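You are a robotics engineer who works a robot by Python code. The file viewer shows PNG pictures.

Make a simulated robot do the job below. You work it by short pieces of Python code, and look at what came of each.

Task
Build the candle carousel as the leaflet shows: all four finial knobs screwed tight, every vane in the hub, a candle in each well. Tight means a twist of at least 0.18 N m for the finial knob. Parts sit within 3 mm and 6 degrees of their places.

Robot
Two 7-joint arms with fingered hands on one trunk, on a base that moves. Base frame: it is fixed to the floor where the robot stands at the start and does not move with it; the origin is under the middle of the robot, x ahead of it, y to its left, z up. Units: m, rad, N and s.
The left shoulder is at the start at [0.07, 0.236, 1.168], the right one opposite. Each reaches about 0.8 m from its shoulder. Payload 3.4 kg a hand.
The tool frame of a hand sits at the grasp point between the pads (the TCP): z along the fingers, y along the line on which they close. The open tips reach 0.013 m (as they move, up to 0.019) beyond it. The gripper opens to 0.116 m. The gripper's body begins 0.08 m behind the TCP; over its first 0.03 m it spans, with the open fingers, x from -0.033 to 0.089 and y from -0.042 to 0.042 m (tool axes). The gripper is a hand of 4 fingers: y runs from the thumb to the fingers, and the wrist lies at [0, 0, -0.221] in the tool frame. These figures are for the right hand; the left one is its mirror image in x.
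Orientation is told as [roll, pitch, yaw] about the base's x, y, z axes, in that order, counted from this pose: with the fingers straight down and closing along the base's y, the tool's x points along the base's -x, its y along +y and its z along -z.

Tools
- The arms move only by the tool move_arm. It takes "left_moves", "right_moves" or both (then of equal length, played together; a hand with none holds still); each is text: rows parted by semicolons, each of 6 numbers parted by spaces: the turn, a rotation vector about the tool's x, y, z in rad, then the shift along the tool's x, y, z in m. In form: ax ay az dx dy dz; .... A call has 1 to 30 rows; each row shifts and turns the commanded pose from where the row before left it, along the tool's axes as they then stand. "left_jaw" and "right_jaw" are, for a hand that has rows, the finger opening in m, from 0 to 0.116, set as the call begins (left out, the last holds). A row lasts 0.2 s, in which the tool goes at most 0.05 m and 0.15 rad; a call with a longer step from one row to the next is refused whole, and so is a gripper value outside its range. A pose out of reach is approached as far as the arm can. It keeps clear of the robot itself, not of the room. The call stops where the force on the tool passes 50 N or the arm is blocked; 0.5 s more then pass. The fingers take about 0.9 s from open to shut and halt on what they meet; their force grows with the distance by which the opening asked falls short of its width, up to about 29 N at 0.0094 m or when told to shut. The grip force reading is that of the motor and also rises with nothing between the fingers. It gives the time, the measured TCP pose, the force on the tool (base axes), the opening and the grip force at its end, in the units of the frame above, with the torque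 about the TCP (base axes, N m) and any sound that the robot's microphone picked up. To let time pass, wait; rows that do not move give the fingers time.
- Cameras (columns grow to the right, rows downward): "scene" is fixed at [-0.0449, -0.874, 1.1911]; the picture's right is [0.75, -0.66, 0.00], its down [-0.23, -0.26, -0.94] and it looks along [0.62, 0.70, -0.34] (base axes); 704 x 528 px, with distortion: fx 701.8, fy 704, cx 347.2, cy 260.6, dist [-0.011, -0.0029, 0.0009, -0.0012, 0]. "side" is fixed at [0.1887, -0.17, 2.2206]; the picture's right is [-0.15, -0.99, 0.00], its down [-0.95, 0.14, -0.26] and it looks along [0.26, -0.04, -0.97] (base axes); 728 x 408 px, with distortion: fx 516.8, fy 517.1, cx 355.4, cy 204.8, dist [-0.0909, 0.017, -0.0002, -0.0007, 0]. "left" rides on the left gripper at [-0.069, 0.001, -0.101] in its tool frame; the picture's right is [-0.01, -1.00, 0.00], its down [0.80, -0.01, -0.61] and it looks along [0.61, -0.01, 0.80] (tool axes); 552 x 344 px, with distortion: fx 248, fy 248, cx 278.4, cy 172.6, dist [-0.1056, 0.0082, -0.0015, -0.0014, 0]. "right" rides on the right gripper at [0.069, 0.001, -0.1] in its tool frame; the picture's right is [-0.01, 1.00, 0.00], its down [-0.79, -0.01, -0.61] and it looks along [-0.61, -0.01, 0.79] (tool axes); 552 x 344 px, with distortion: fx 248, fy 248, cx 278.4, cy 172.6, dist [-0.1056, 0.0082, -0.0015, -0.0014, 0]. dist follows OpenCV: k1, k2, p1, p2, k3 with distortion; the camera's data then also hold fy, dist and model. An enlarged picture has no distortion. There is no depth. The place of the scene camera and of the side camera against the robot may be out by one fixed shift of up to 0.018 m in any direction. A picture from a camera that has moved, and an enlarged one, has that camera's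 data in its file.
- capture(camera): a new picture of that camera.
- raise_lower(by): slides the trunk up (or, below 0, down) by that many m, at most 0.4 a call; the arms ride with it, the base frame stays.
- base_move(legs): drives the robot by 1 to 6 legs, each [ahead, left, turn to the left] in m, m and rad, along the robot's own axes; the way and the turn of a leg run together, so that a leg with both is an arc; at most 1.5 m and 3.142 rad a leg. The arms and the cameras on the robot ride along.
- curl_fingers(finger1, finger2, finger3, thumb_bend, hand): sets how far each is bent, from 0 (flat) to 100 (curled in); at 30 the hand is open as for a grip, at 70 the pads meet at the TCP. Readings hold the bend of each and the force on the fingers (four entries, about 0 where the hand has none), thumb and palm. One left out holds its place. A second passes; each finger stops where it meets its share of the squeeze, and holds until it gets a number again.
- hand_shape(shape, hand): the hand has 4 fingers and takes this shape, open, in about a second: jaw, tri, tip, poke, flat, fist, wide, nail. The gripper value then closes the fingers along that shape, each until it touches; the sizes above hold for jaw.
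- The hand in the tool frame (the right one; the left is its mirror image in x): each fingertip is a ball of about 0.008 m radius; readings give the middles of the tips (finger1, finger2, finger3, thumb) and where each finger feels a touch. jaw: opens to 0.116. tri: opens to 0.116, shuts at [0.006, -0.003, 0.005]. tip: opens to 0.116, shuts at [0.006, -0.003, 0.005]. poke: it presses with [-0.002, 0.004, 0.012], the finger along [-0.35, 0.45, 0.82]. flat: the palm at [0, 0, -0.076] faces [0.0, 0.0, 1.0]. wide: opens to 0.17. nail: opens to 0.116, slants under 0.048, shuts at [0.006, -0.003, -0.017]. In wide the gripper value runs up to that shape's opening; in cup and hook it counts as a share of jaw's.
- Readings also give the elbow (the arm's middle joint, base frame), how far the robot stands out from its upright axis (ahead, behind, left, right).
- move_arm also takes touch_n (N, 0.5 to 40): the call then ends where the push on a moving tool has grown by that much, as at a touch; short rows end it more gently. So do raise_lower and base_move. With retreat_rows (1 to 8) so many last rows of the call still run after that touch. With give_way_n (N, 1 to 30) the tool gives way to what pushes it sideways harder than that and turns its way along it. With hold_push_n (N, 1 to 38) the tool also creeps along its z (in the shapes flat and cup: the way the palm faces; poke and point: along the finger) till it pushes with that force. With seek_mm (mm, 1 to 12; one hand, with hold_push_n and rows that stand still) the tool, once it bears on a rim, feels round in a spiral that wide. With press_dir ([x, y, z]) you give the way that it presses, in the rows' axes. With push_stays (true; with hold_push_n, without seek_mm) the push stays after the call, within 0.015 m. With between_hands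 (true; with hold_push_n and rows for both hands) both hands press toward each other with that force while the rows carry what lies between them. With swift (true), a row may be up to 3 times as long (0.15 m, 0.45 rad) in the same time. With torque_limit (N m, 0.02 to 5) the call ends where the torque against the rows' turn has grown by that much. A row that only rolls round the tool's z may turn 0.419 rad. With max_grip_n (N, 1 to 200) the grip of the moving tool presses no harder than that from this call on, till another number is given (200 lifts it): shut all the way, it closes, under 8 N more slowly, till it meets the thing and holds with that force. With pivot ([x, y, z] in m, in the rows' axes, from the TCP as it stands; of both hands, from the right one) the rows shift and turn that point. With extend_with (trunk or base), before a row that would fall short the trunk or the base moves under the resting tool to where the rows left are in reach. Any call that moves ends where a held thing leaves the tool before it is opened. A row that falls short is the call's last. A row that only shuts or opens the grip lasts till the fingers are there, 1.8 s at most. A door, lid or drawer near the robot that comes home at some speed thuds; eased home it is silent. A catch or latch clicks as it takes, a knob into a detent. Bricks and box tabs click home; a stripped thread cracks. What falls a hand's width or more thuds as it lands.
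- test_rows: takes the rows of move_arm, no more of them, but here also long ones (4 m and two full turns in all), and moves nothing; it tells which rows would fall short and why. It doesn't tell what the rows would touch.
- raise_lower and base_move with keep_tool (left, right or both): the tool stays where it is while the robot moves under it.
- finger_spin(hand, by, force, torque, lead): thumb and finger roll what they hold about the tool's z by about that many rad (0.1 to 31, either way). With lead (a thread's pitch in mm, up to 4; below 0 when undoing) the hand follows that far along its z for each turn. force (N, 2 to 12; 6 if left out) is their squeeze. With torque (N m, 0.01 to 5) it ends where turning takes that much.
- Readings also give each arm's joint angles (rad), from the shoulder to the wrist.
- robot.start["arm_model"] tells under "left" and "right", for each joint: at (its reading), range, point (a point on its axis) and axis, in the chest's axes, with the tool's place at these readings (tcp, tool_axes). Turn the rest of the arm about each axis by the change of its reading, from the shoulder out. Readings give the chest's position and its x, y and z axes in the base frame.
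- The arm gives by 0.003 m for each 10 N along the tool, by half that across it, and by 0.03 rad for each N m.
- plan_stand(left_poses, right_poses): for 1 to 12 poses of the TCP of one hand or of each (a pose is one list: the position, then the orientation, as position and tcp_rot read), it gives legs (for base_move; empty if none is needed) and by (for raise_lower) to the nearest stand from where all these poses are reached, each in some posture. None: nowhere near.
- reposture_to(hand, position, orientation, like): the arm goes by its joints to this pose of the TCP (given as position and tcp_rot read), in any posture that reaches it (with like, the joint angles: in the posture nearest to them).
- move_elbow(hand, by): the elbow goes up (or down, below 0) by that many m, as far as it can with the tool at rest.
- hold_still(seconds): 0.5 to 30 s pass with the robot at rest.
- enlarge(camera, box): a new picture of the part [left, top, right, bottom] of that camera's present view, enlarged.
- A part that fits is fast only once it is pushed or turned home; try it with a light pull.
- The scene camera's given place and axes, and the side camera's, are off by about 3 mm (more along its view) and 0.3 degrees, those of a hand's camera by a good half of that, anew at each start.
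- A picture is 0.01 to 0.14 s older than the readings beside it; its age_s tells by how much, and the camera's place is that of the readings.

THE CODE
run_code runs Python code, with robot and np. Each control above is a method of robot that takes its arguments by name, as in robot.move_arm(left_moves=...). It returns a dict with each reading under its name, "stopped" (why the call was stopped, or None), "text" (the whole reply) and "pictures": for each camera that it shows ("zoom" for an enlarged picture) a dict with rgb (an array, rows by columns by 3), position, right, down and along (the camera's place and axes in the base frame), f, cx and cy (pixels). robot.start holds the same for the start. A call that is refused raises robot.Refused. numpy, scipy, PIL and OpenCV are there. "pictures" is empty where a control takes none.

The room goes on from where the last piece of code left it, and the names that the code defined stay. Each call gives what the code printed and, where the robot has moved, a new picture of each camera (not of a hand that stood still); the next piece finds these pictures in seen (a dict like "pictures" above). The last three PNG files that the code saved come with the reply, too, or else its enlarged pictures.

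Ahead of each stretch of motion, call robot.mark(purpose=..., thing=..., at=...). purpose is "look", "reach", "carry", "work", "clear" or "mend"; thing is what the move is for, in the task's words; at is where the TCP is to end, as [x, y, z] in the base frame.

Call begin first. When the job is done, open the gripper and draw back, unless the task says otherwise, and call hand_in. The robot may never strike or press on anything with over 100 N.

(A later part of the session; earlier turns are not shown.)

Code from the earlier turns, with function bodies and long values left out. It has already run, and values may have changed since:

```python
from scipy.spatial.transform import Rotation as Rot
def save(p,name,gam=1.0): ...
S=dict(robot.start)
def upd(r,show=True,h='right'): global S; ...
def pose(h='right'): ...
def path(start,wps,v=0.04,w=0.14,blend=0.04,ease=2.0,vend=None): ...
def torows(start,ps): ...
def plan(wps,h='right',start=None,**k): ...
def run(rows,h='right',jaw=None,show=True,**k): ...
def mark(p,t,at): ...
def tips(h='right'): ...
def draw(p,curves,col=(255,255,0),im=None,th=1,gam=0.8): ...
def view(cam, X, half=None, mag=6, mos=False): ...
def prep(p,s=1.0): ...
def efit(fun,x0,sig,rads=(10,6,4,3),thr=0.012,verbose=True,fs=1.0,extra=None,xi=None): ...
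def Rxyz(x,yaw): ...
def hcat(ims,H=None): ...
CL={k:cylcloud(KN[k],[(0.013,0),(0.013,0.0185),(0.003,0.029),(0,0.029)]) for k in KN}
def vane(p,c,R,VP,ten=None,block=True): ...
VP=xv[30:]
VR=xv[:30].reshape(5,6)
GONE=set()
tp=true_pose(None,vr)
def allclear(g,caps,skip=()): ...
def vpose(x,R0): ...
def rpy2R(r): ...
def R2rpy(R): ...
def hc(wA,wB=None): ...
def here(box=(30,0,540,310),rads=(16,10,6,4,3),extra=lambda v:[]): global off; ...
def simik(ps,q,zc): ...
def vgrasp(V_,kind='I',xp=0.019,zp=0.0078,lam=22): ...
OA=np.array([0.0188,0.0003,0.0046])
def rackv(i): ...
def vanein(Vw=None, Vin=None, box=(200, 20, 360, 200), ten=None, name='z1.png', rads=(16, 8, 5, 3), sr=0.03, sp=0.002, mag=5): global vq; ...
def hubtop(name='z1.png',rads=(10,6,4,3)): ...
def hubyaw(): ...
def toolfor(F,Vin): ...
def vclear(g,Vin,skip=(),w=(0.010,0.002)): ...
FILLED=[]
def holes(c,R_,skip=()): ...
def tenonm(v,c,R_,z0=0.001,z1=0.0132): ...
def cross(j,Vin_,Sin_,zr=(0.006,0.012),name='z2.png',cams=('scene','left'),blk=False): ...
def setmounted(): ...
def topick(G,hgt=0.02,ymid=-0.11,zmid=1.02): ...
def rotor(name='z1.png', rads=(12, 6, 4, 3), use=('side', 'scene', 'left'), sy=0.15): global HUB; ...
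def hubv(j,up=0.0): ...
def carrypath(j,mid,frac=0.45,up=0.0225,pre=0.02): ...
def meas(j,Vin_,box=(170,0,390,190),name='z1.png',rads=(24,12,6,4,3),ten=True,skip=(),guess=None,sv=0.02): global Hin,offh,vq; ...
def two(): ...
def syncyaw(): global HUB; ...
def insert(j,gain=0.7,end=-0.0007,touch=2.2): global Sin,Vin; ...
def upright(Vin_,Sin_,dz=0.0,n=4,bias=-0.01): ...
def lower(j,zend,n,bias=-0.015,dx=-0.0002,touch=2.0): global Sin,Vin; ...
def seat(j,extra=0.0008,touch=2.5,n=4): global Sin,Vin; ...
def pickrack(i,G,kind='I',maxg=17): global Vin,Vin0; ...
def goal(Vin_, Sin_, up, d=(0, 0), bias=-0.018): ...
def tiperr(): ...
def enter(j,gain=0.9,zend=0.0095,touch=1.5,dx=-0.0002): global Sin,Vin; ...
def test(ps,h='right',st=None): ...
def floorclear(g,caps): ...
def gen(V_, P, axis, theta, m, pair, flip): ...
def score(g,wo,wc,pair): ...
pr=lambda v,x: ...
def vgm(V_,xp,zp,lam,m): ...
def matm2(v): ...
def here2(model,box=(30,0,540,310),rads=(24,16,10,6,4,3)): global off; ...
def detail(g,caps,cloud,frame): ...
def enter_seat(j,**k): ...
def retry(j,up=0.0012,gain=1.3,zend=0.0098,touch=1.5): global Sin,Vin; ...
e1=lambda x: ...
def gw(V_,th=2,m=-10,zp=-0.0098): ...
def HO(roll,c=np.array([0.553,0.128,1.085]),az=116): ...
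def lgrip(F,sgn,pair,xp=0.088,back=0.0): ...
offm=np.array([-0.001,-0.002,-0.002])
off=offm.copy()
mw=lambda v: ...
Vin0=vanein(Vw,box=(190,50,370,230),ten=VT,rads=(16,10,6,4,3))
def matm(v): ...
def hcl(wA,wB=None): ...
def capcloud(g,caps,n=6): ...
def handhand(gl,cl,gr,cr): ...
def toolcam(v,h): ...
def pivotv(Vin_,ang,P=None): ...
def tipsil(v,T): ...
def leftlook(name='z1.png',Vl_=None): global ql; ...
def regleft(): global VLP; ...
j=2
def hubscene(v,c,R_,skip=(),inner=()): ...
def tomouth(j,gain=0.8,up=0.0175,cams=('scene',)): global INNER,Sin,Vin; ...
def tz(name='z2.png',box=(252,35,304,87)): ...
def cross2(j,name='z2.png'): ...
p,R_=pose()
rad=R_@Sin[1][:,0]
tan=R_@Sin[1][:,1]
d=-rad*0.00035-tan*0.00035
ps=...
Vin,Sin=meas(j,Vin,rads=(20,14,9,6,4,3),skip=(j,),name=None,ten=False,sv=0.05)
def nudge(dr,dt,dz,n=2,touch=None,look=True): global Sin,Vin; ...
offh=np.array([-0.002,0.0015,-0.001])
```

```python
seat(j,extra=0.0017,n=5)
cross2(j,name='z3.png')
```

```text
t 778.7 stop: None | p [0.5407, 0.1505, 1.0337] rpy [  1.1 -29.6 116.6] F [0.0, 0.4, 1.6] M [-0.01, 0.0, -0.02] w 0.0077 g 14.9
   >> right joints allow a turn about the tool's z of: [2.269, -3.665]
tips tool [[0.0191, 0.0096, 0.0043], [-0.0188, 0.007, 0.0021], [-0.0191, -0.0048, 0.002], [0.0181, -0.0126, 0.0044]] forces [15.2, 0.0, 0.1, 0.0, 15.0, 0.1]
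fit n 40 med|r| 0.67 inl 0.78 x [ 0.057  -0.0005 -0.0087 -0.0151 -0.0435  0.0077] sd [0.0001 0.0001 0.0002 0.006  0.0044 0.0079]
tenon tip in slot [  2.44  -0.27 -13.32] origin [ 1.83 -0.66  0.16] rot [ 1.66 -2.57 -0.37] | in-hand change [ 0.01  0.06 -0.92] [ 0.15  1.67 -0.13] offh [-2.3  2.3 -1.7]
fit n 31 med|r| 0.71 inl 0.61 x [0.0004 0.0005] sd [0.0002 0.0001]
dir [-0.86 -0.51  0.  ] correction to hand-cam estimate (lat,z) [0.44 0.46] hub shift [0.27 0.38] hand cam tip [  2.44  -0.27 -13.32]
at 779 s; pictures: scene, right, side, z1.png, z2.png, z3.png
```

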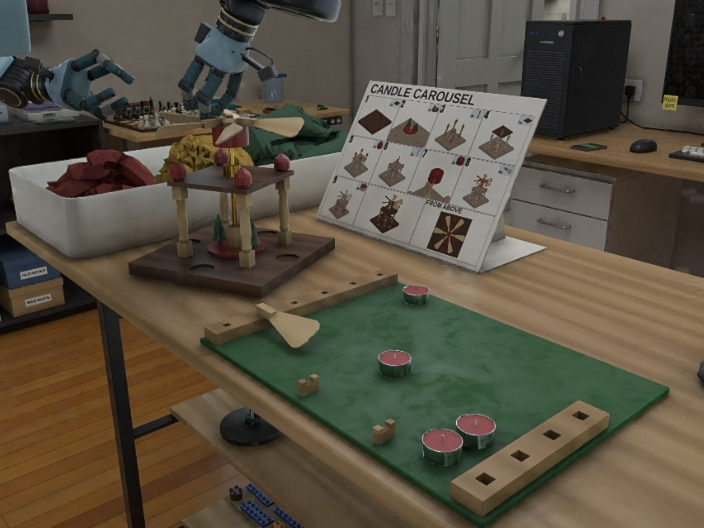

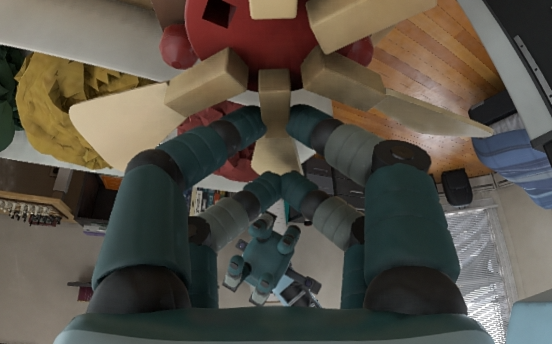

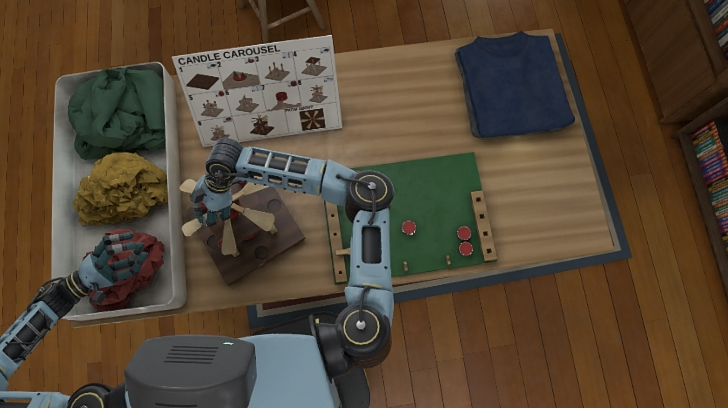

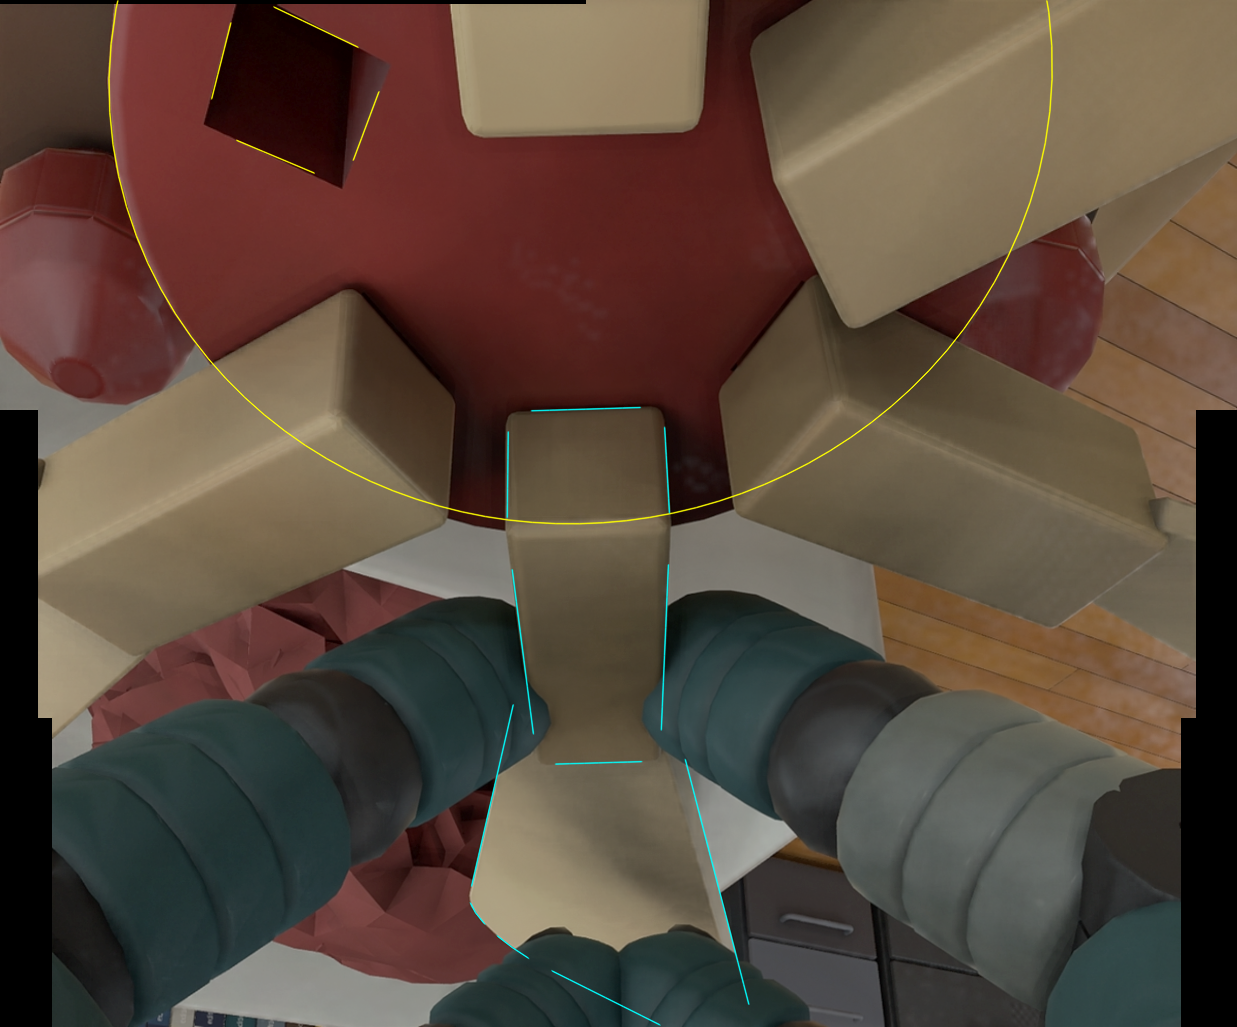

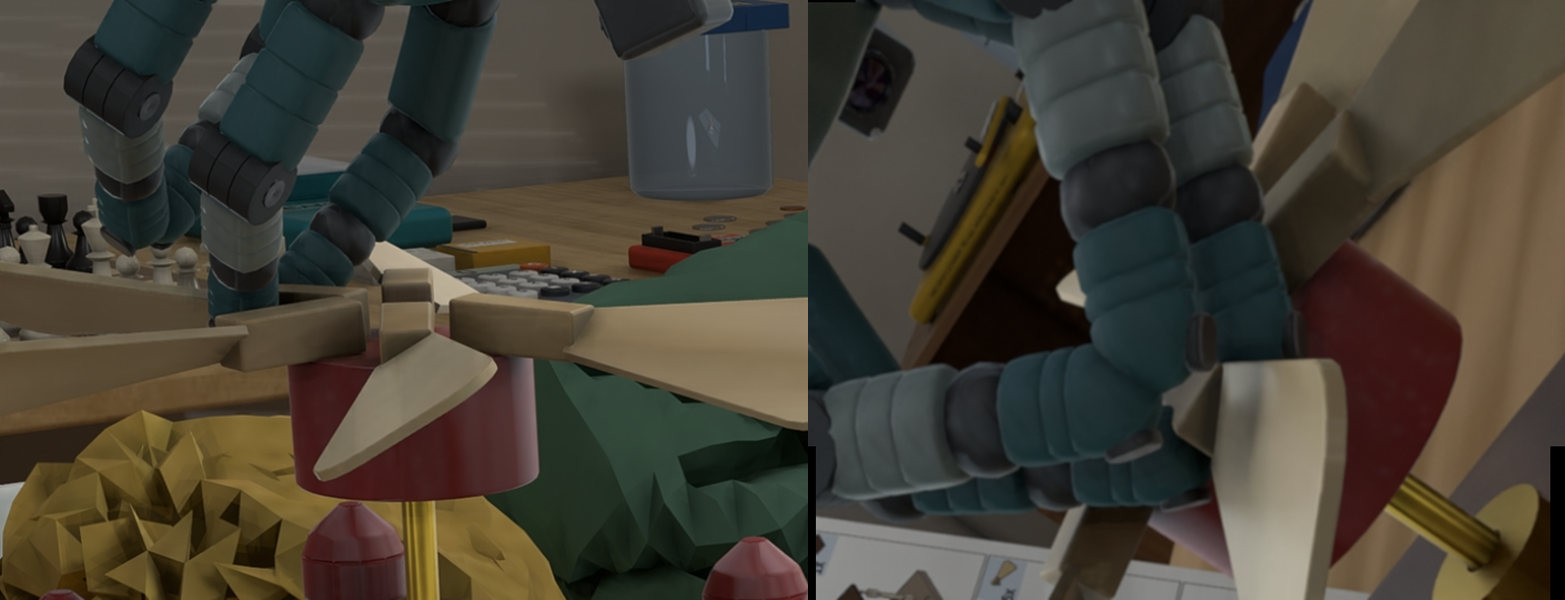

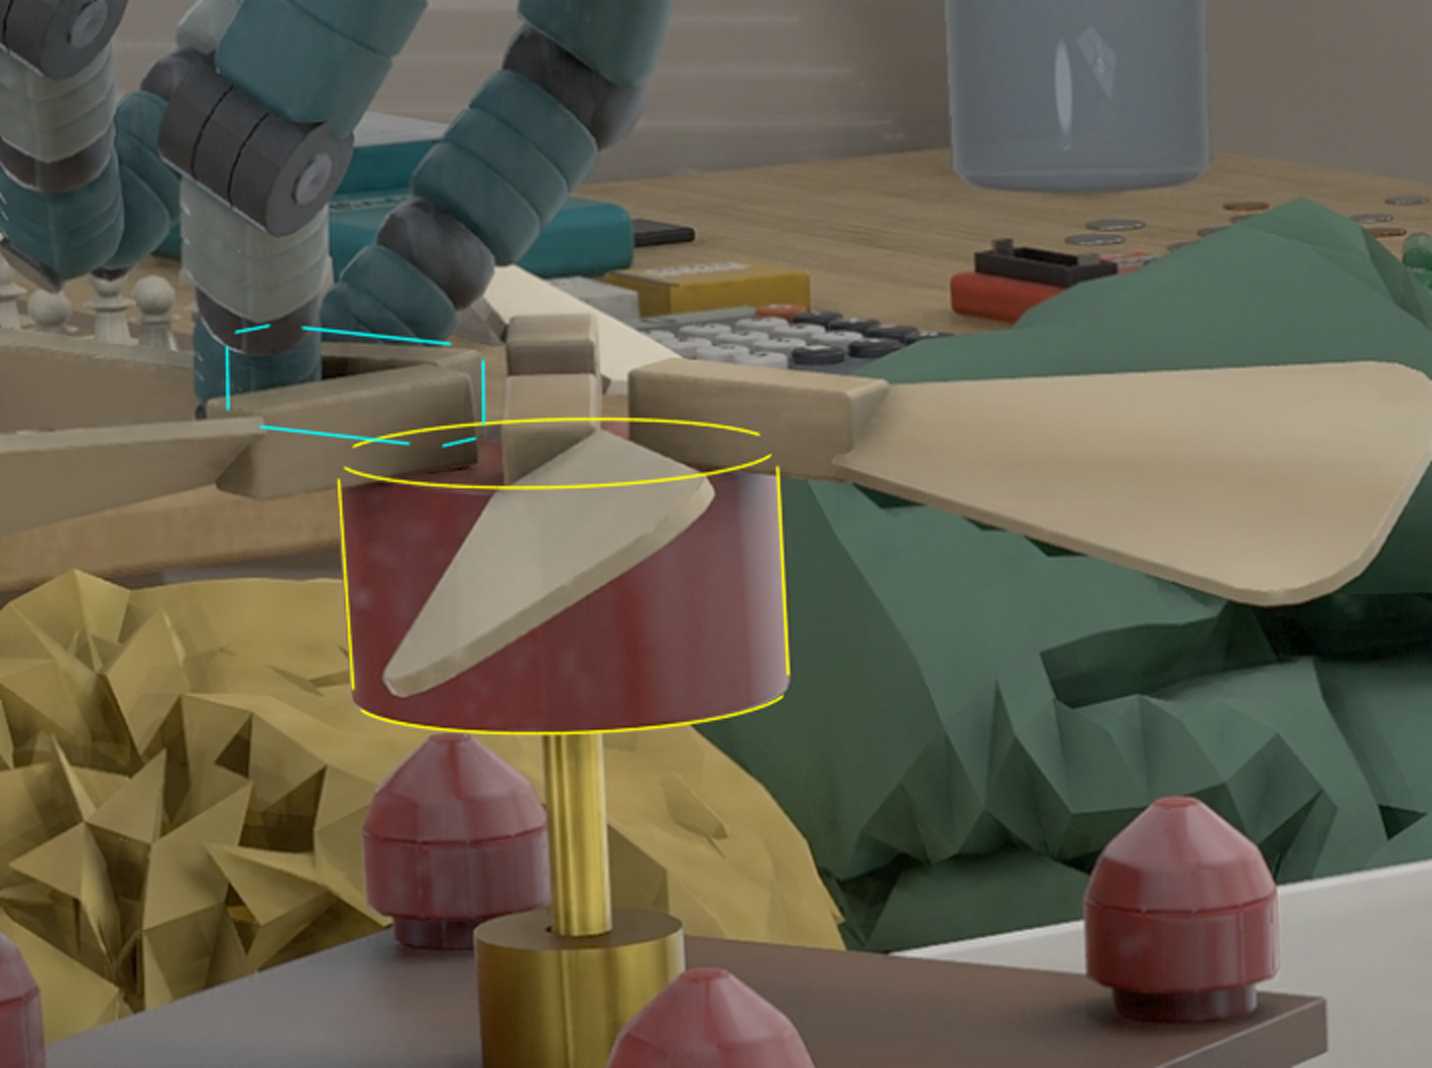

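```python
FILLED.append(2); INNER=[]; setmounted()
print(list(CL.keys()),GONE)
```

```text
['k0', 'k1', 'k2', 'k3', 'cA', 'cB', 'cC', 'cD', 'hub', 'cr0', 'cr2', 'shaft', 'v0', 'v1', 'v2', 'v3', 'v4', 'rack', 'w2', 'base', 'deck', 'knobs', 'pillars', 'w5', 'shaftup', 'hubup', 'm5', 'm4', 'm3', 'prack', 'm1', 'm2'] {'w2', 'sD', 'v0', 'shaft', 'k0', 'k1', 'sC', 'v3', 'hub', 'v2', 'k2', 'sA', 'v4', 'w5', 'k3', 'sB'}
at 779 s; pictures: none, as the robot has not moved
```

```python
V1=rackv(1); print(V1[0],np.degrees(R2rpy(V1[1])) if False else VR[1])
vs_=view('scene',V1[0]+V1[1][:,0]*0.04,half=(55,40),mag=6); prep(vs_)
vd_=view('side',V1[0]+V1[1][:,0]*0.04,half=(35,25),mag=6); prep(vd_)
x=efit(lambda x:[(v,vane(v,*vpose(x,V1[1]),VP,None)) for v in(vs_,vd_)],np.r_[V1[0],0,0,0],[0.001]*3+[0.03]*3,rads=(10,6,4,3))
print(1000*(x[:3]-V1[0]),np.degrees(x[3:]))
save(hcat([draw(v,vane(v,*vpose(x,V1[1]),VP,None),gam=0.7) for v in(vs_,vd_)],500),'z1.png')
G=vgrasp(V1,'I',0.0195,0.008,28)
hov=(G[0]-offm+[0,0,0.02],G[1]); st=pose()
def yawR(yaw,pitch=-29): return rpy2R(np.radians([0,pitch,yaw]))
print(np.degrees(R2rpy(G[1])),hov[0])
wps=[(st[0]+[0,0,0.05],st[1],0.02),(np.array([0.52,0.0,1.10]),yawR(190),0.06),(np.array([0.46,-0.14,0.98]),yawR(255),0.05),(hov[0]+[0,0,0.035],hov[1],0.03),hov]
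ps=path(st,wps,v=0.04,w=0.13); print(len(ps)); print(test(ps[:30]))
for g in ps: print(np.round(g[0],3),np.round(np.degrees(R2rpy(g[1]))),allclear((g[0]+offh,g[1]),hc(0.016,0.016)))
```

```text
[ 0.4415 -0.1429  0.8035] [ 0.4415 -0.1429  0.8035  0.0223 -0.0069 -0.0148]
fit n 112 med|r| 0.32 inl 0.97 x [ 0.4413 -0.143   0.8038  0.0074  0.0005  0.0139] sd [0.0001 0.0001 0.0001 0.0016 0.008  0.0021]
[-0.2178 -0.1272  0.2434] [0.424  0.0267 0.795 ]
[  0.4098 -26.7155 -91.4359] [ 0.4413 -0.1753  0.8456]
25
every row is in reach
right fingertips at the last pose, as now bent (base frame): [[0.452, -0.16, 0.832], [0.449, -0.193, 0.85], [0.438, -0.193, 0.85], [0.43, -0.161, 0.832]]
[0.541 0.151 1.047] [  1. -30. 117.] [('m2', 3.8), ('m1', 11.5), ('m3', 12.0)]
[0.541 0.149 1.073] [  1. -30. 117.] [('m2', 26.4), ('m3', 30.6), ('m1', 30.7)]
[0.538 0.134 1.085] [  1. -30. 125.] [('m2', 37.6), ('m3', 38.1), ('m1', 39.8)]
[0.536 0.119 1.087] [  1. -30. 132.] [('m2', 39.4), ('m3', 39.8), ('m1', 40.5)]
[0.534 0.104 1.089] [  1. -30. 139.] [('m3', 41.2), ('m2', 41.3), ('m4', 42.2)]
[0.532 0.089 1.09 ] [  1. -30. 147.] [('m4', 42.7), ('m3', 42.8), ('m5', 44.9)]
[0.53  0.073 1.092] [  0. -29. 154.] [('m4', 44.4), ('m3', 46.7), ('m5', 47.3)]
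[0.528 0.058 1.094] [  0. -29. 162.] [('m4', 44.4), ('m5', 52.2), ('m3', 53.1)]
[0.526 0.043 1.095] [  0. -29. 169.] [('m4', 44.0), ('m5', 57.5), ('m3', 60.8)]
[0.523 0.028 1.094] [  0. -29. 176.] [('m4', 42.4), ('m5', 63.0), ('hubup', 68.4)]
[0.519 0.012 1.091] [   0.  -29. -176.] [('m4', 39.5), ('m5', 68.9), ('hubup', 74.8)]
[ 0.516 -0.003  1.087] [   0.  -29. -169.] [('m4', 34.8), ('m5', 75.7), ('hubup', 81.8)]
[ 0.511 -0.018  1.08 ] [   0.  -29. -162.] [('m4', 26.5), ('m5', 82.0), ('m3', 85.8)]
[ 0.505 -0.034  1.07 ] [   0.  -29. -154.] [('m4', 19.1), ('m5', 78.9), ('m3', 87.4)]
[ 0.499 -0.05   1.057] [   0.  -29. -147.] [('m4', 19.2), ('m5', 70.2), ('m3', 90.4)]
[ 0.492 -0.066  1.044] [   0.  -29. -139.] [('m4', 24.7), ('m5', 64.6), ('hubup', 89.8)]
[ 0.485 -0.082  1.03 ] [   0.  -29. -132.] [('m4', 33.9), ('m5', 61.5), ('hubup', 81.9)]
[ 0.478 -0.097  1.017] [   0.  -29. -125.] [('m4', 28.4), ('m5', 60.3), ('hubup', 79.0)]
[ 0.471 -0.113  1.002] [  -0.  -29. -117.] [('m4', 9.9), ('m5', 66.1), ('hubup', 82.4)]
[ 0.464 -0.129  0.984] [  -0.  -29. -110.] [('m4', -0.4), ('knobs', 77.1), ('m5', 78.5)]
[ 0.456 -0.146  0.958] [   0.  -28. -103.] [('m4', 14.0), ('knobs', 73.5), ('deck', 84.7)]
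[ 0.449 -0.161  0.922] [  0. -28. -97.] [('m4', 42.8), ('knobs', 74.8), ('deck', 78.2)]
[ 0.443 -0.172  0.885] [  0. -27. -93.] [('m4', 46.1), ('v1', 46.9), ('rack', 57.9)]
[ 0.441 -0.175  0.859] [  0. -27. -91.] [('v1', 21.4), ('rack', 32.0), ('m4', 39.5)]
[ 0.441 -0.175  0.846] [  0. -27. -91.] [('v1', 9.2), ('rack', 18.8), ('m4', 36.0)]
at 779 s; pictures: scene, side, z1.png
```

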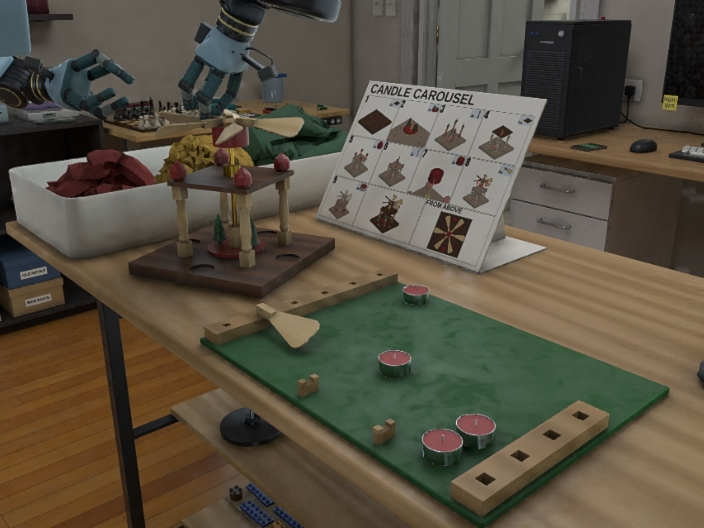

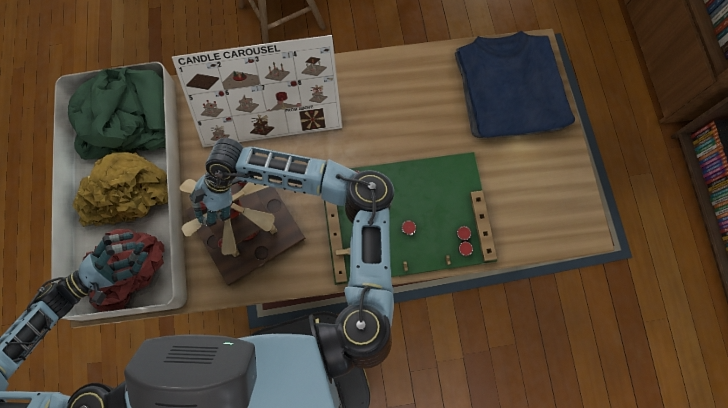

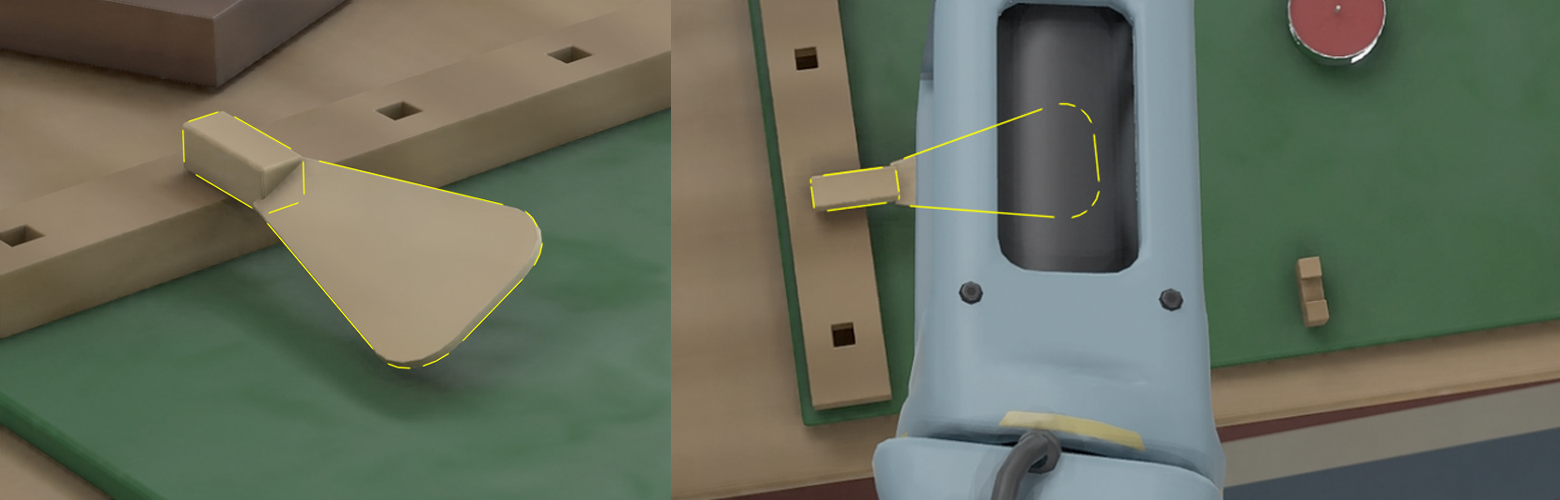

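```python
Rv1=vpose(x,V1[1]); 
from scipy.optimize import least_squares
VR[1,:3]=Rv1[0]; VR[1,3:]=least_squares(lambda a:(Rxyz(a,-90.4)-Rv1[1]).ravel(),VR[1,3:]).x
V1=rackv(1); G=vgrasp(V1,'I',0.0195,0.008,28); hov=(G[0]-offm+[0,0,0.02],G[1]); st=pose()
wps=[(st[0]+[0,0,0.05],st[1],0.02),(np.array([0.51,-0.04,1.11]),yawR(185),0.07),(np.array([0.445,-0.215,1.0]),yawR(252),0.06),(hov[0]+[0,-0.005,0.035],hov[1],0.03),hov]
ps=path(st,wps,v=0.04,w=0.13); print(len(ps)); print(test(ps[:30]))
for g in ps: print(np.round(g[0],3),np.round(np.degrees(R2rpy(g[1]))),allclear((g[0]+offh,g[1]),hc(0.016,0.016)))
print(S['right_joint angles']); q=simik(ps,np.array(S['right_joint angles']),S['chest position'][2]); print(np.round(q[::3],2))
```

```text
25
every row is in reach
right fingertips at the last pose, as now bent (base frame): [[0.452, -0.161, 0.831], [0.449, -0.194, 0.85], [0.438, -0.194, 0.85], [0.43, -0.161, 0.832]]
[0.541 0.151 1.047] [  1. -30. 117.] [('m2', 3.8), ('m1', 11.5), ('m3', 12.0)]
[0.54  0.149 1.073] [  1. -30. 117.] [('m2', 26.5), ('m3', 30.7), ('m1', 30.8)]
[0.537 0.129 1.087] [  1. -30. 124.] [('m2', 38.9), ('m3', 39.4), ('m1', 40.6)]
[0.534 0.108 1.09 ] [  1. -30. 132.] [('m3', 41.9), ('m2', 41.9), ('m4', 43.7)]
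[0.531 0.088 1.092] [  1. -30. 139.] [('m4', 44.7), ('m3', 45.1), ('m5', 46.8)]
[0.527 0.067 1.095] [  1. -30. 147.] [('m4', 47.3), ('m5', 52.4), ('m3', 52.9)]
[0.524 0.046 1.098] [  0. -29. 154.] [('m4', 47.3), ('m5', 60.4), ('m3', 64.6)]
[0.521 0.026 1.101] [  0. -29. 162.] [('m4', 48.0), ('m5', 69.8), ('hubup', 77.4)]
[0.517 0.005 1.102] [  0. -29. 169.] [('m4', 50.3), ('m5', 80.7), ('hubup', 89.7)]
[ 0.513 -0.015  1.102] [  0. -29. 176.] [('m4', 48.6), ('m5', 91.5), ('hubup', 102.5)]
[ 0.508 -0.035  1.099] [   0.  -29. -176.] [('m4', 47.6), ('m5', 99.8), ('hubup', 112.8)]
[ 0.503 -0.055  1.094] [   0.  -29. -169.] [('m4', 50.0), ('m5', 106.9), ('hubup', 120.9)]
[ 0.496 -0.075  1.086] [   0.  -29. -162.] [('m4', 56.3), ('m5', 104.5), ('m3', 130.2)]
[ 0.49  -0.094  1.076] [   0.  -29. -154.] [('m4', 62.0), ('m5', 100.5), ('knobs', 137.4)]
[ 0.483 -0.114  1.064] [  -0.  -29. -147.] [('m4', 67.7), ('m5', 97.2), ('knobs', 143.5)]
[ 0.476 -0.133  1.052] [   0.  -29. -139.] [('m4', 80.8), ('m5', 95.6), ('hubup', 142.8)]
[ 0.468 -0.152  1.04 ] [   0.  -29. -132.] [('m4', 73.6), ('m5', 97.2), ('knobs', 143.2)]
[ 0.461 -0.171  1.027] [  -0.  -29. -125.] [('m4', 68.1), ('m5', 103.9), ('knobs', 138.7)]
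[ 0.455 -0.188  1.012] [  -0.  -29. -117.] [('m4', 66.2), ('m5', 113.3), ('knobs', 135.3)]
[ 0.449 -0.199  0.991] [  -0.  -29. -110.] [('m4', 67.6), ('m5', 123.3), ('knobs', 129.6)]
[ 0.444 -0.202  0.961] [   0.  -28. -103.] [('m4', 69.0), ('knobs', 118.6), ('v1', 121.3)]
[ 0.443 -0.193  0.923] [  0. -27. -97.] [('m4', 72.0), ('v1', 84.6), ('rack', 97.1)]
[ 0.442 -0.182  0.885] [  0. -26. -92.] [('v1', 47.0), ('m4', 54.9), ('rack', 58.3)]
[ 0.442 -0.177  0.859] [  0. -26. -91.] [('v1', 21.5), ('rack', 32.1), ('m4', 42.9)]
[ 0.442 -0.176  0.846] [  0. -26. -91.] [('v1', 9.3), ('rack', 18.9), ('m4', 38.1)]
[1.274, 0.433, -1.398, 1.545, -1.443, 1.269, 0.707]
[[ 1.29  0.43 -1.39  1.54 -1.43  1.29  0.71  0.  ]
 [ 1.35  0.49 -1.32  1.55 -1.3   1.49  0.45  0.  ]
 [ 1.36  0.56 -1.31  1.55 -1.23  1.71  0.05  0.  ]
 [ 1.38  0.63 -1.32  1.6  -1.23  1.9  -0.31  0.  ]
 [ 1.43  0.75 -1.45  1.74 -1.28  1.95 -0.68  0.  ]
 [ 1.42  0.89 -1.55  1.94 -1.44  1.95 -1.03  0.  ]
 [ 1.37  1.06 -1.66  2.16 -1.71  1.9  -1.38  0.  ]
 [ 1.22  1.03 -1.84  2.19 -2.08  1.71 -1.61  0.  ]
 [ 1.1   0.88 -1.93  2.01 -2.25  1.55 -1.63  0.  ]]
at 779 s; pictures: scene, side
```

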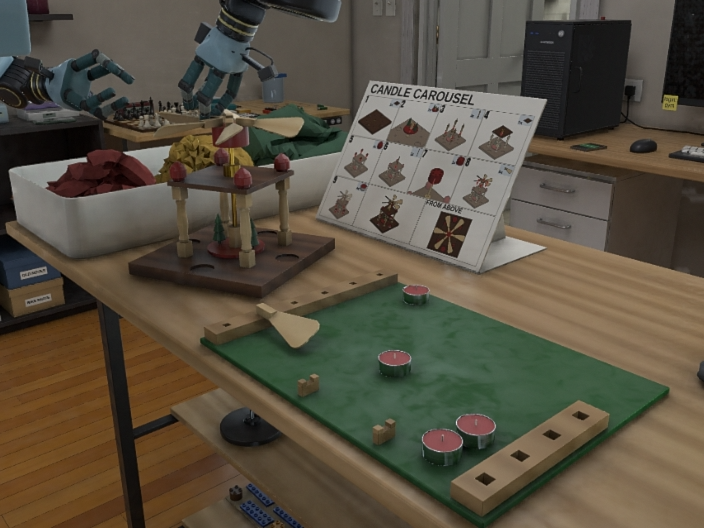

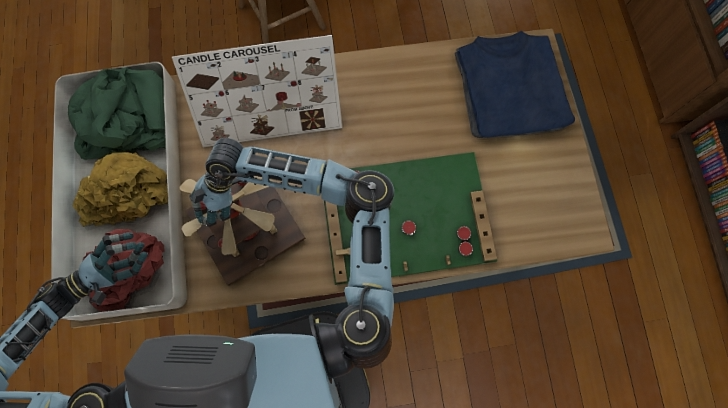

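```python
st=pose(); up=(st[0]+[0,0,0.03],st[1])
mark('clear','vane',up[0])
r=run([np.zeros(6)]*3+torows(st,[(st[0]+[0,0,z],st[1]) for z in(0.003,0.009,0.018,0.03)]),jaw=0.016); tips()
two()
if not r['stopped'] and max(S['right_finger forces'])<1:
    st=pose(); wps[0]=(st[0]+[0,0,0.025],st[1],0.012)
    ps=path(st,wps,v=0.04,w=0.13,ease=1.5)
    mark('reach','vane',hov[0])
    r=run(torows(st,ps),jaw=0.024); tips()
    here(); print('off',1000*off)
    Vw=vanein(rackv(1),box=(200,20,360,200)); print('vane in world by hand cam',1000*(tp[0]+tp[1]@Vw[0]-rackv(1)[0]),np.degrees(Rot.from_matrix(rackv(1)[1].T@tp[1]@Vw[1]).as_rotvec()))
```

```text
t 781.3 stop: None | p [0.5401, 0.1495, 1.063] rpy [  1.  -29.6 116.6] F [-0.1, 0.4, -0.1] M [0.0, 0.01, 0.0] w 0.0161 g 0.0
   >> right joints allow a turn about the tool's z of: [2.269, -3.665]
tips tool [[0.0194, 0.0151, 0.0046], [-0.0192, 0.0157, 0.0038], [-0.019, -0.0159, 0.0047], [0.0182, -0.0158, 0.0035]] forces [0.0, 0.0, 0.0, 0.0, 0.0, 0.0]
t 786.6 stop: None | p [0.4407, -0.1758, 0.8455] rpy [  0.4 -26.1 -90.2] F [-0.8, 0.3, -0.5] M [0.0, -0.03, -0.03] w 0.0248 g 0.2
   >> right joints allow a turn about the tool's z of: [5.061, -1.571]
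tips tool [[0.0189, 0.0198, 0.0049], [-0.0191, 0.0204, 0.0039], [-0.0194, -0.0199, 0.0048], [0.0178, -0.0213, 0.0036]] forces [0.0, 0.0, 0.0, 0.0, 0.0, 0.1]
fit n 245 med|r| 0.3 inl 0.95 x [ 0.0035  0.0005  0.0016  0.0038 -0.0013  0.0019] sd [0.0001 0.0001 0.0001 0.0004 0.0006 0.0005]
true-read [ 0.0966 -1.1927 -1.5519]
off [ 0.0966 -1.1927 -1.5519]
fit n 81 med|r| 0.45 inl 0.95 x [ 0.0481  0.0002  0.0212 -0.0016  0.0021  0.0005] sd [0.0001 0.     0.0004 0.0033 0.0021 0.0021]
vane in world by hand cam [ 0.0016 -0.0279  0.1115] [0.0921 0.1227 0.0155]
at 787 s; pictures: scene, right, side, z2.png, z1.png
```

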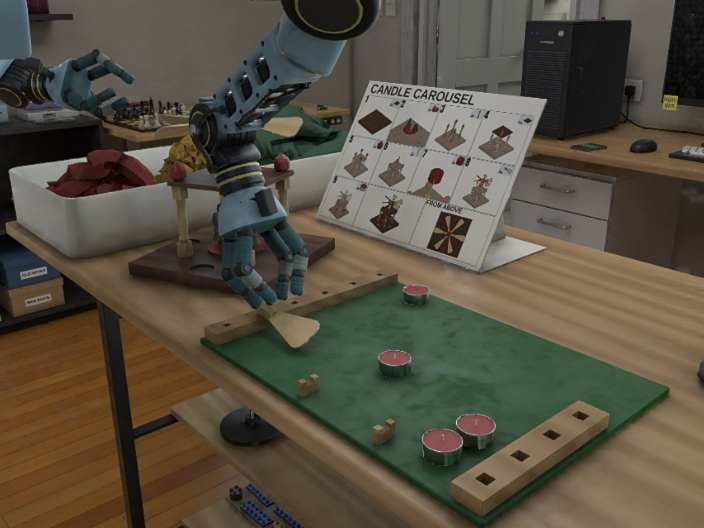

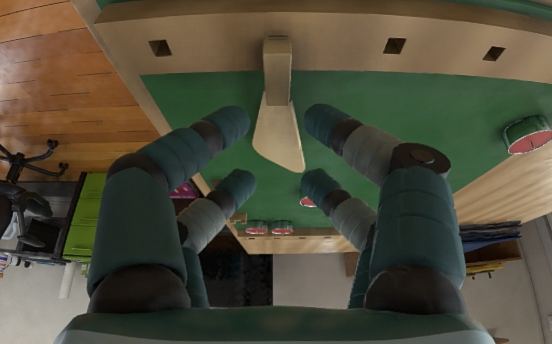

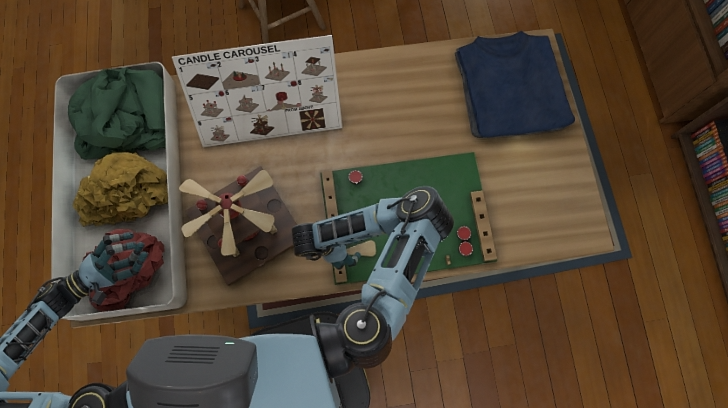

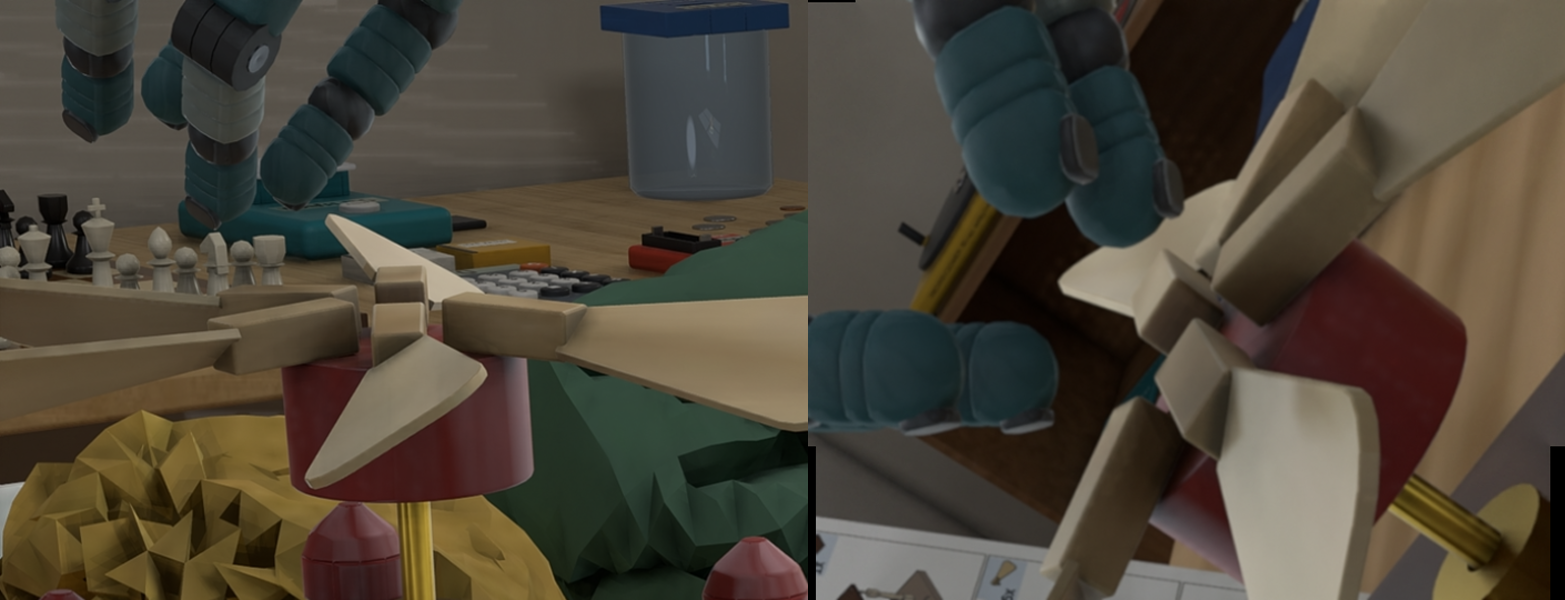

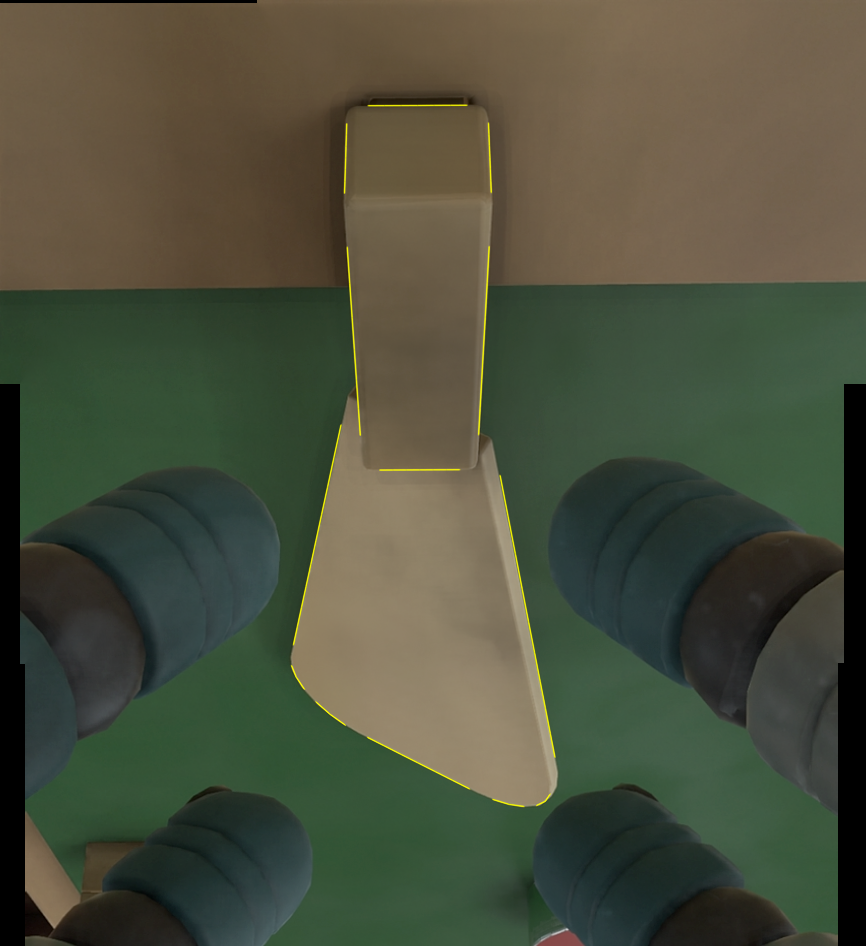

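```python
ok=pickrack(1,G); print(ok)
```

```text
t 788.3 stop: None | p [0.4413, -0.1763, 0.8252] rpy [  0.  -26.5 -90.8] F [-0.6, -0.4, 0.1] M [-0.01, 0.0, 0.02] w 0.0248 g 0.1
   >> right joints allow a turn about the tool's z of: [5.061, -1.571]
fit n 255 med|r| 0.32 inl 0.86 x [-0.0012 -0.0001  0.0004  0.0046 -0.0003  0.0038] sd [0.0001 0.0001 0.0001 0.0004 0.0005 0.0005]
true-read [-0.6815 -1.0145 -1.6329]
pair A in vane [19.2578  0.0124  7.9473]
t 791.0 stop: None | p [0.4417, -0.1763, 0.8249] rpy [  0.1 -26.5 -90.9] F [0.3, -0.2, 0.1] M [-0.03, -0.03, 0.0] w 0.0087 g 16.8
   >> right joints allow a turn about the tool's z of: [5.061, -1.571]
tips tool [[0.0187, 0.0096, 0.0052], [-0.0189, 0.0061, 0.0019], [-0.0192, -0.0053, 0.0017], [0.0182, -0.0118, 0.0042]] forces [16.3, 0.1, 0.0, 0.0, 15.0, 0.1]
fit n 214 med|r| 0.45 inl 0.84 x [-0.0008 -0.0006  0.0002  0.0038 -0.0008  0.0034] sd [0.0001 0.0001 0.0001 0.0004 0.0007 0.0005]
true-read [-1.0965 -1.4143 -1.8808]
fit n 45 med|r| 0.66 inl 0.8 x [0.0402 0.0001 0.0004 0.003  0.0054 0.0259] sd [0.0001 0.0001 0.0004 0.0063 0.0026 0.0038]
t 792.6 stop: None | p [0.4414, -0.1764, 0.8488] rpy [  0.1 -26.5 -90.6] F [0.2, -0.9, -3.6] M [-0.05, -0.03, 0.0] w 0.0087 g 15.9
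   >> right joints allow a turn about the tool's z of: [5.061, -1.571]
tips tool [[0.0187, 0.0096, 0.0052], [-0.0189, 0.0061, 0.0019], [-0.0192, -0.0053, 0.0017], [0.0182, -0.0118, 0.0042]] forces [15.8, 0.1, 0.0, 0.0, 15.0, 0.0]
fit n 58 med|r| 0.52 inl 0.95 x [ 0.0398 -0.0011  0.002   0.0225 -0.0239 -0.0294] sd [0.0001 0.     0.0003 0.0041 0.0026 0.0027]
change [-0.3491 -1.2144  1.5845] [-1.904  -1.3974  0.8882] pair A in vane [19.9269  1.3159  7.185 ]
True
at 793 s; pictures: scene, right, side, z1.png
```

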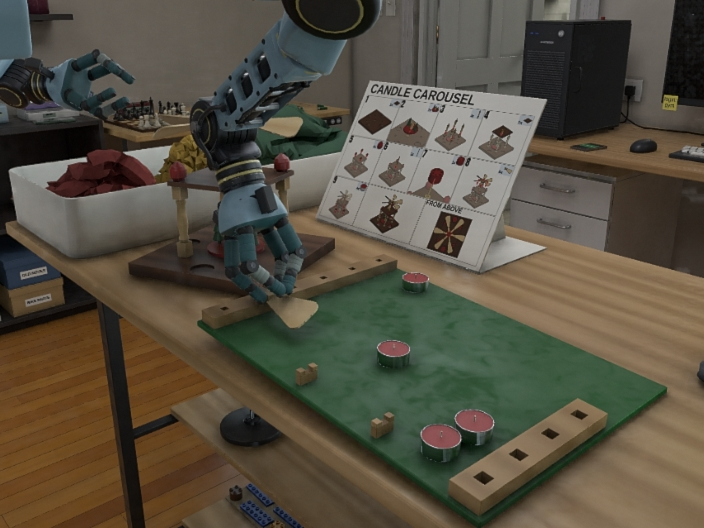

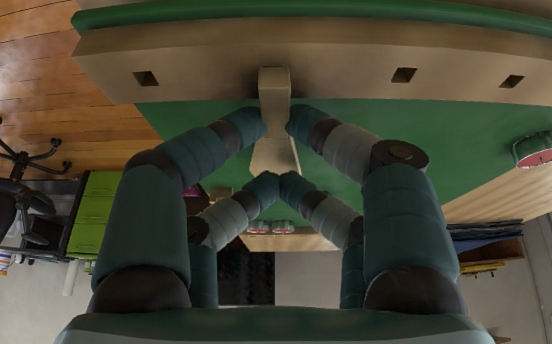

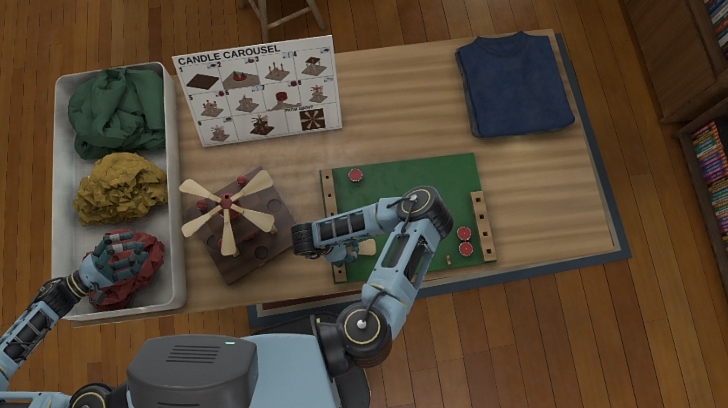

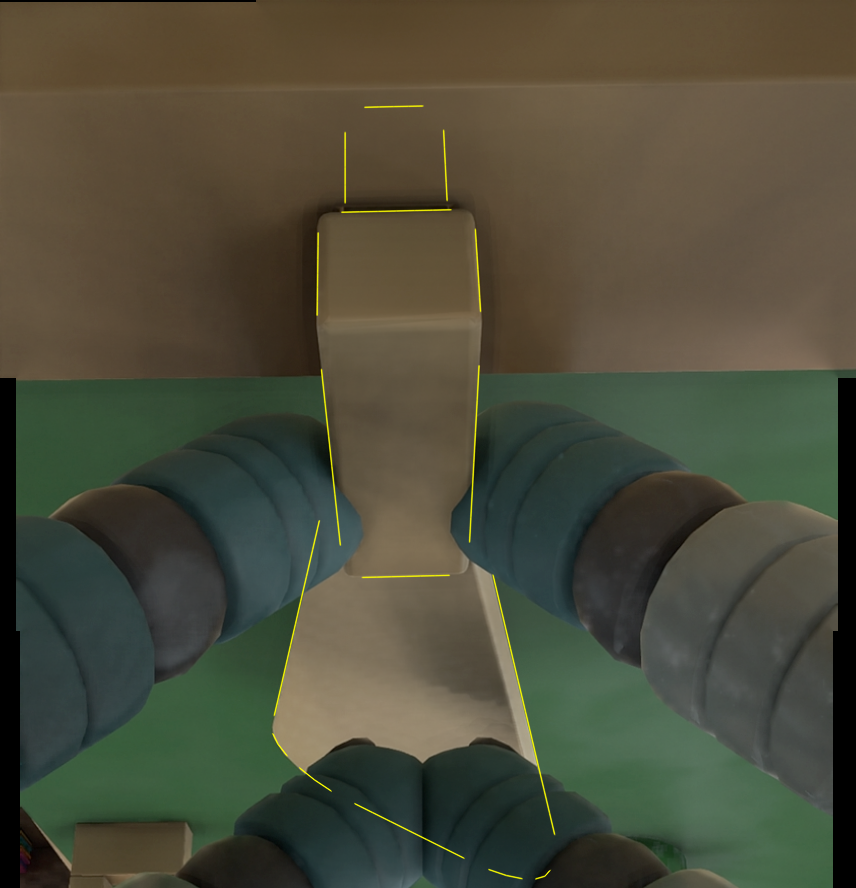

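```python
GONE.discard('v1')
st=pose(); tg=(np.array([0.4416,-0.1763,0.8252]),st[1])
mark('mend','vane',tg[0])
r=run(plan([(tg[0]+[0,0,0.005],st[1],0.003),tg],v=0.004,ease=1.5)); tips()
r=upd(robot.hold_still(seconds=0.5))
Vin=vanein(Vin=Vin0,box=(200,30,360,200),sr=0.04)
print('change',1000*(Vin[0]-Vin0[0]),np.degrees(Rot.from_matrix(Vin0[1].T@Vin[1]).as_rotvec()),'pair A in vane',1000*Vin[1].T@(OA-Vin[0]))
```

```text
t 794.5 stop: None | p [0.4421, -0.175, 0.8263] rpy [ -0.1 -26.4 -90.8] F [0.0, -2.2, 2.4] M [0.03, 0.0, -0.01] w 0.0087 g 16.5
   >> right joints allow a turn about the tool's z of: [5.061, -1.571]
tips tool [[0.0187, 0.0096, 0.0052], [-0.0189, 0.0061, 0.0019], [-0.0192, -0.0053, 0.0017], [0.0182, -0.0118, 0.0042]] forces [16.5, 0.1, 0.0, 0.0, 16.1, 0.1]
t 795.0 stop: None | p [0.4421, -0.1749, 0.8258] rpy [ -0.1 -26.3 -90.8] F [1.0, -0.6, 2.5] M [0.01, -0.04, 0.01] w 0.0087 g 16.7
fit n 57 med|r| 0.69 inl 0.79 x [ 0.0404 -0.0008  0.0004  0.0204 -0.0095 -0.0171] sd [0.0001 0.0001 0.0004 0.0049 0.0024 0.0034]
change [ 0.2766 -0.9633  0.028 ] [-1.4841 -0.5722  0.317 ] pair A in vane [21.0876  1.3469  6.3724]
at 795 s; pictures: scene, right, side, z1.png
```

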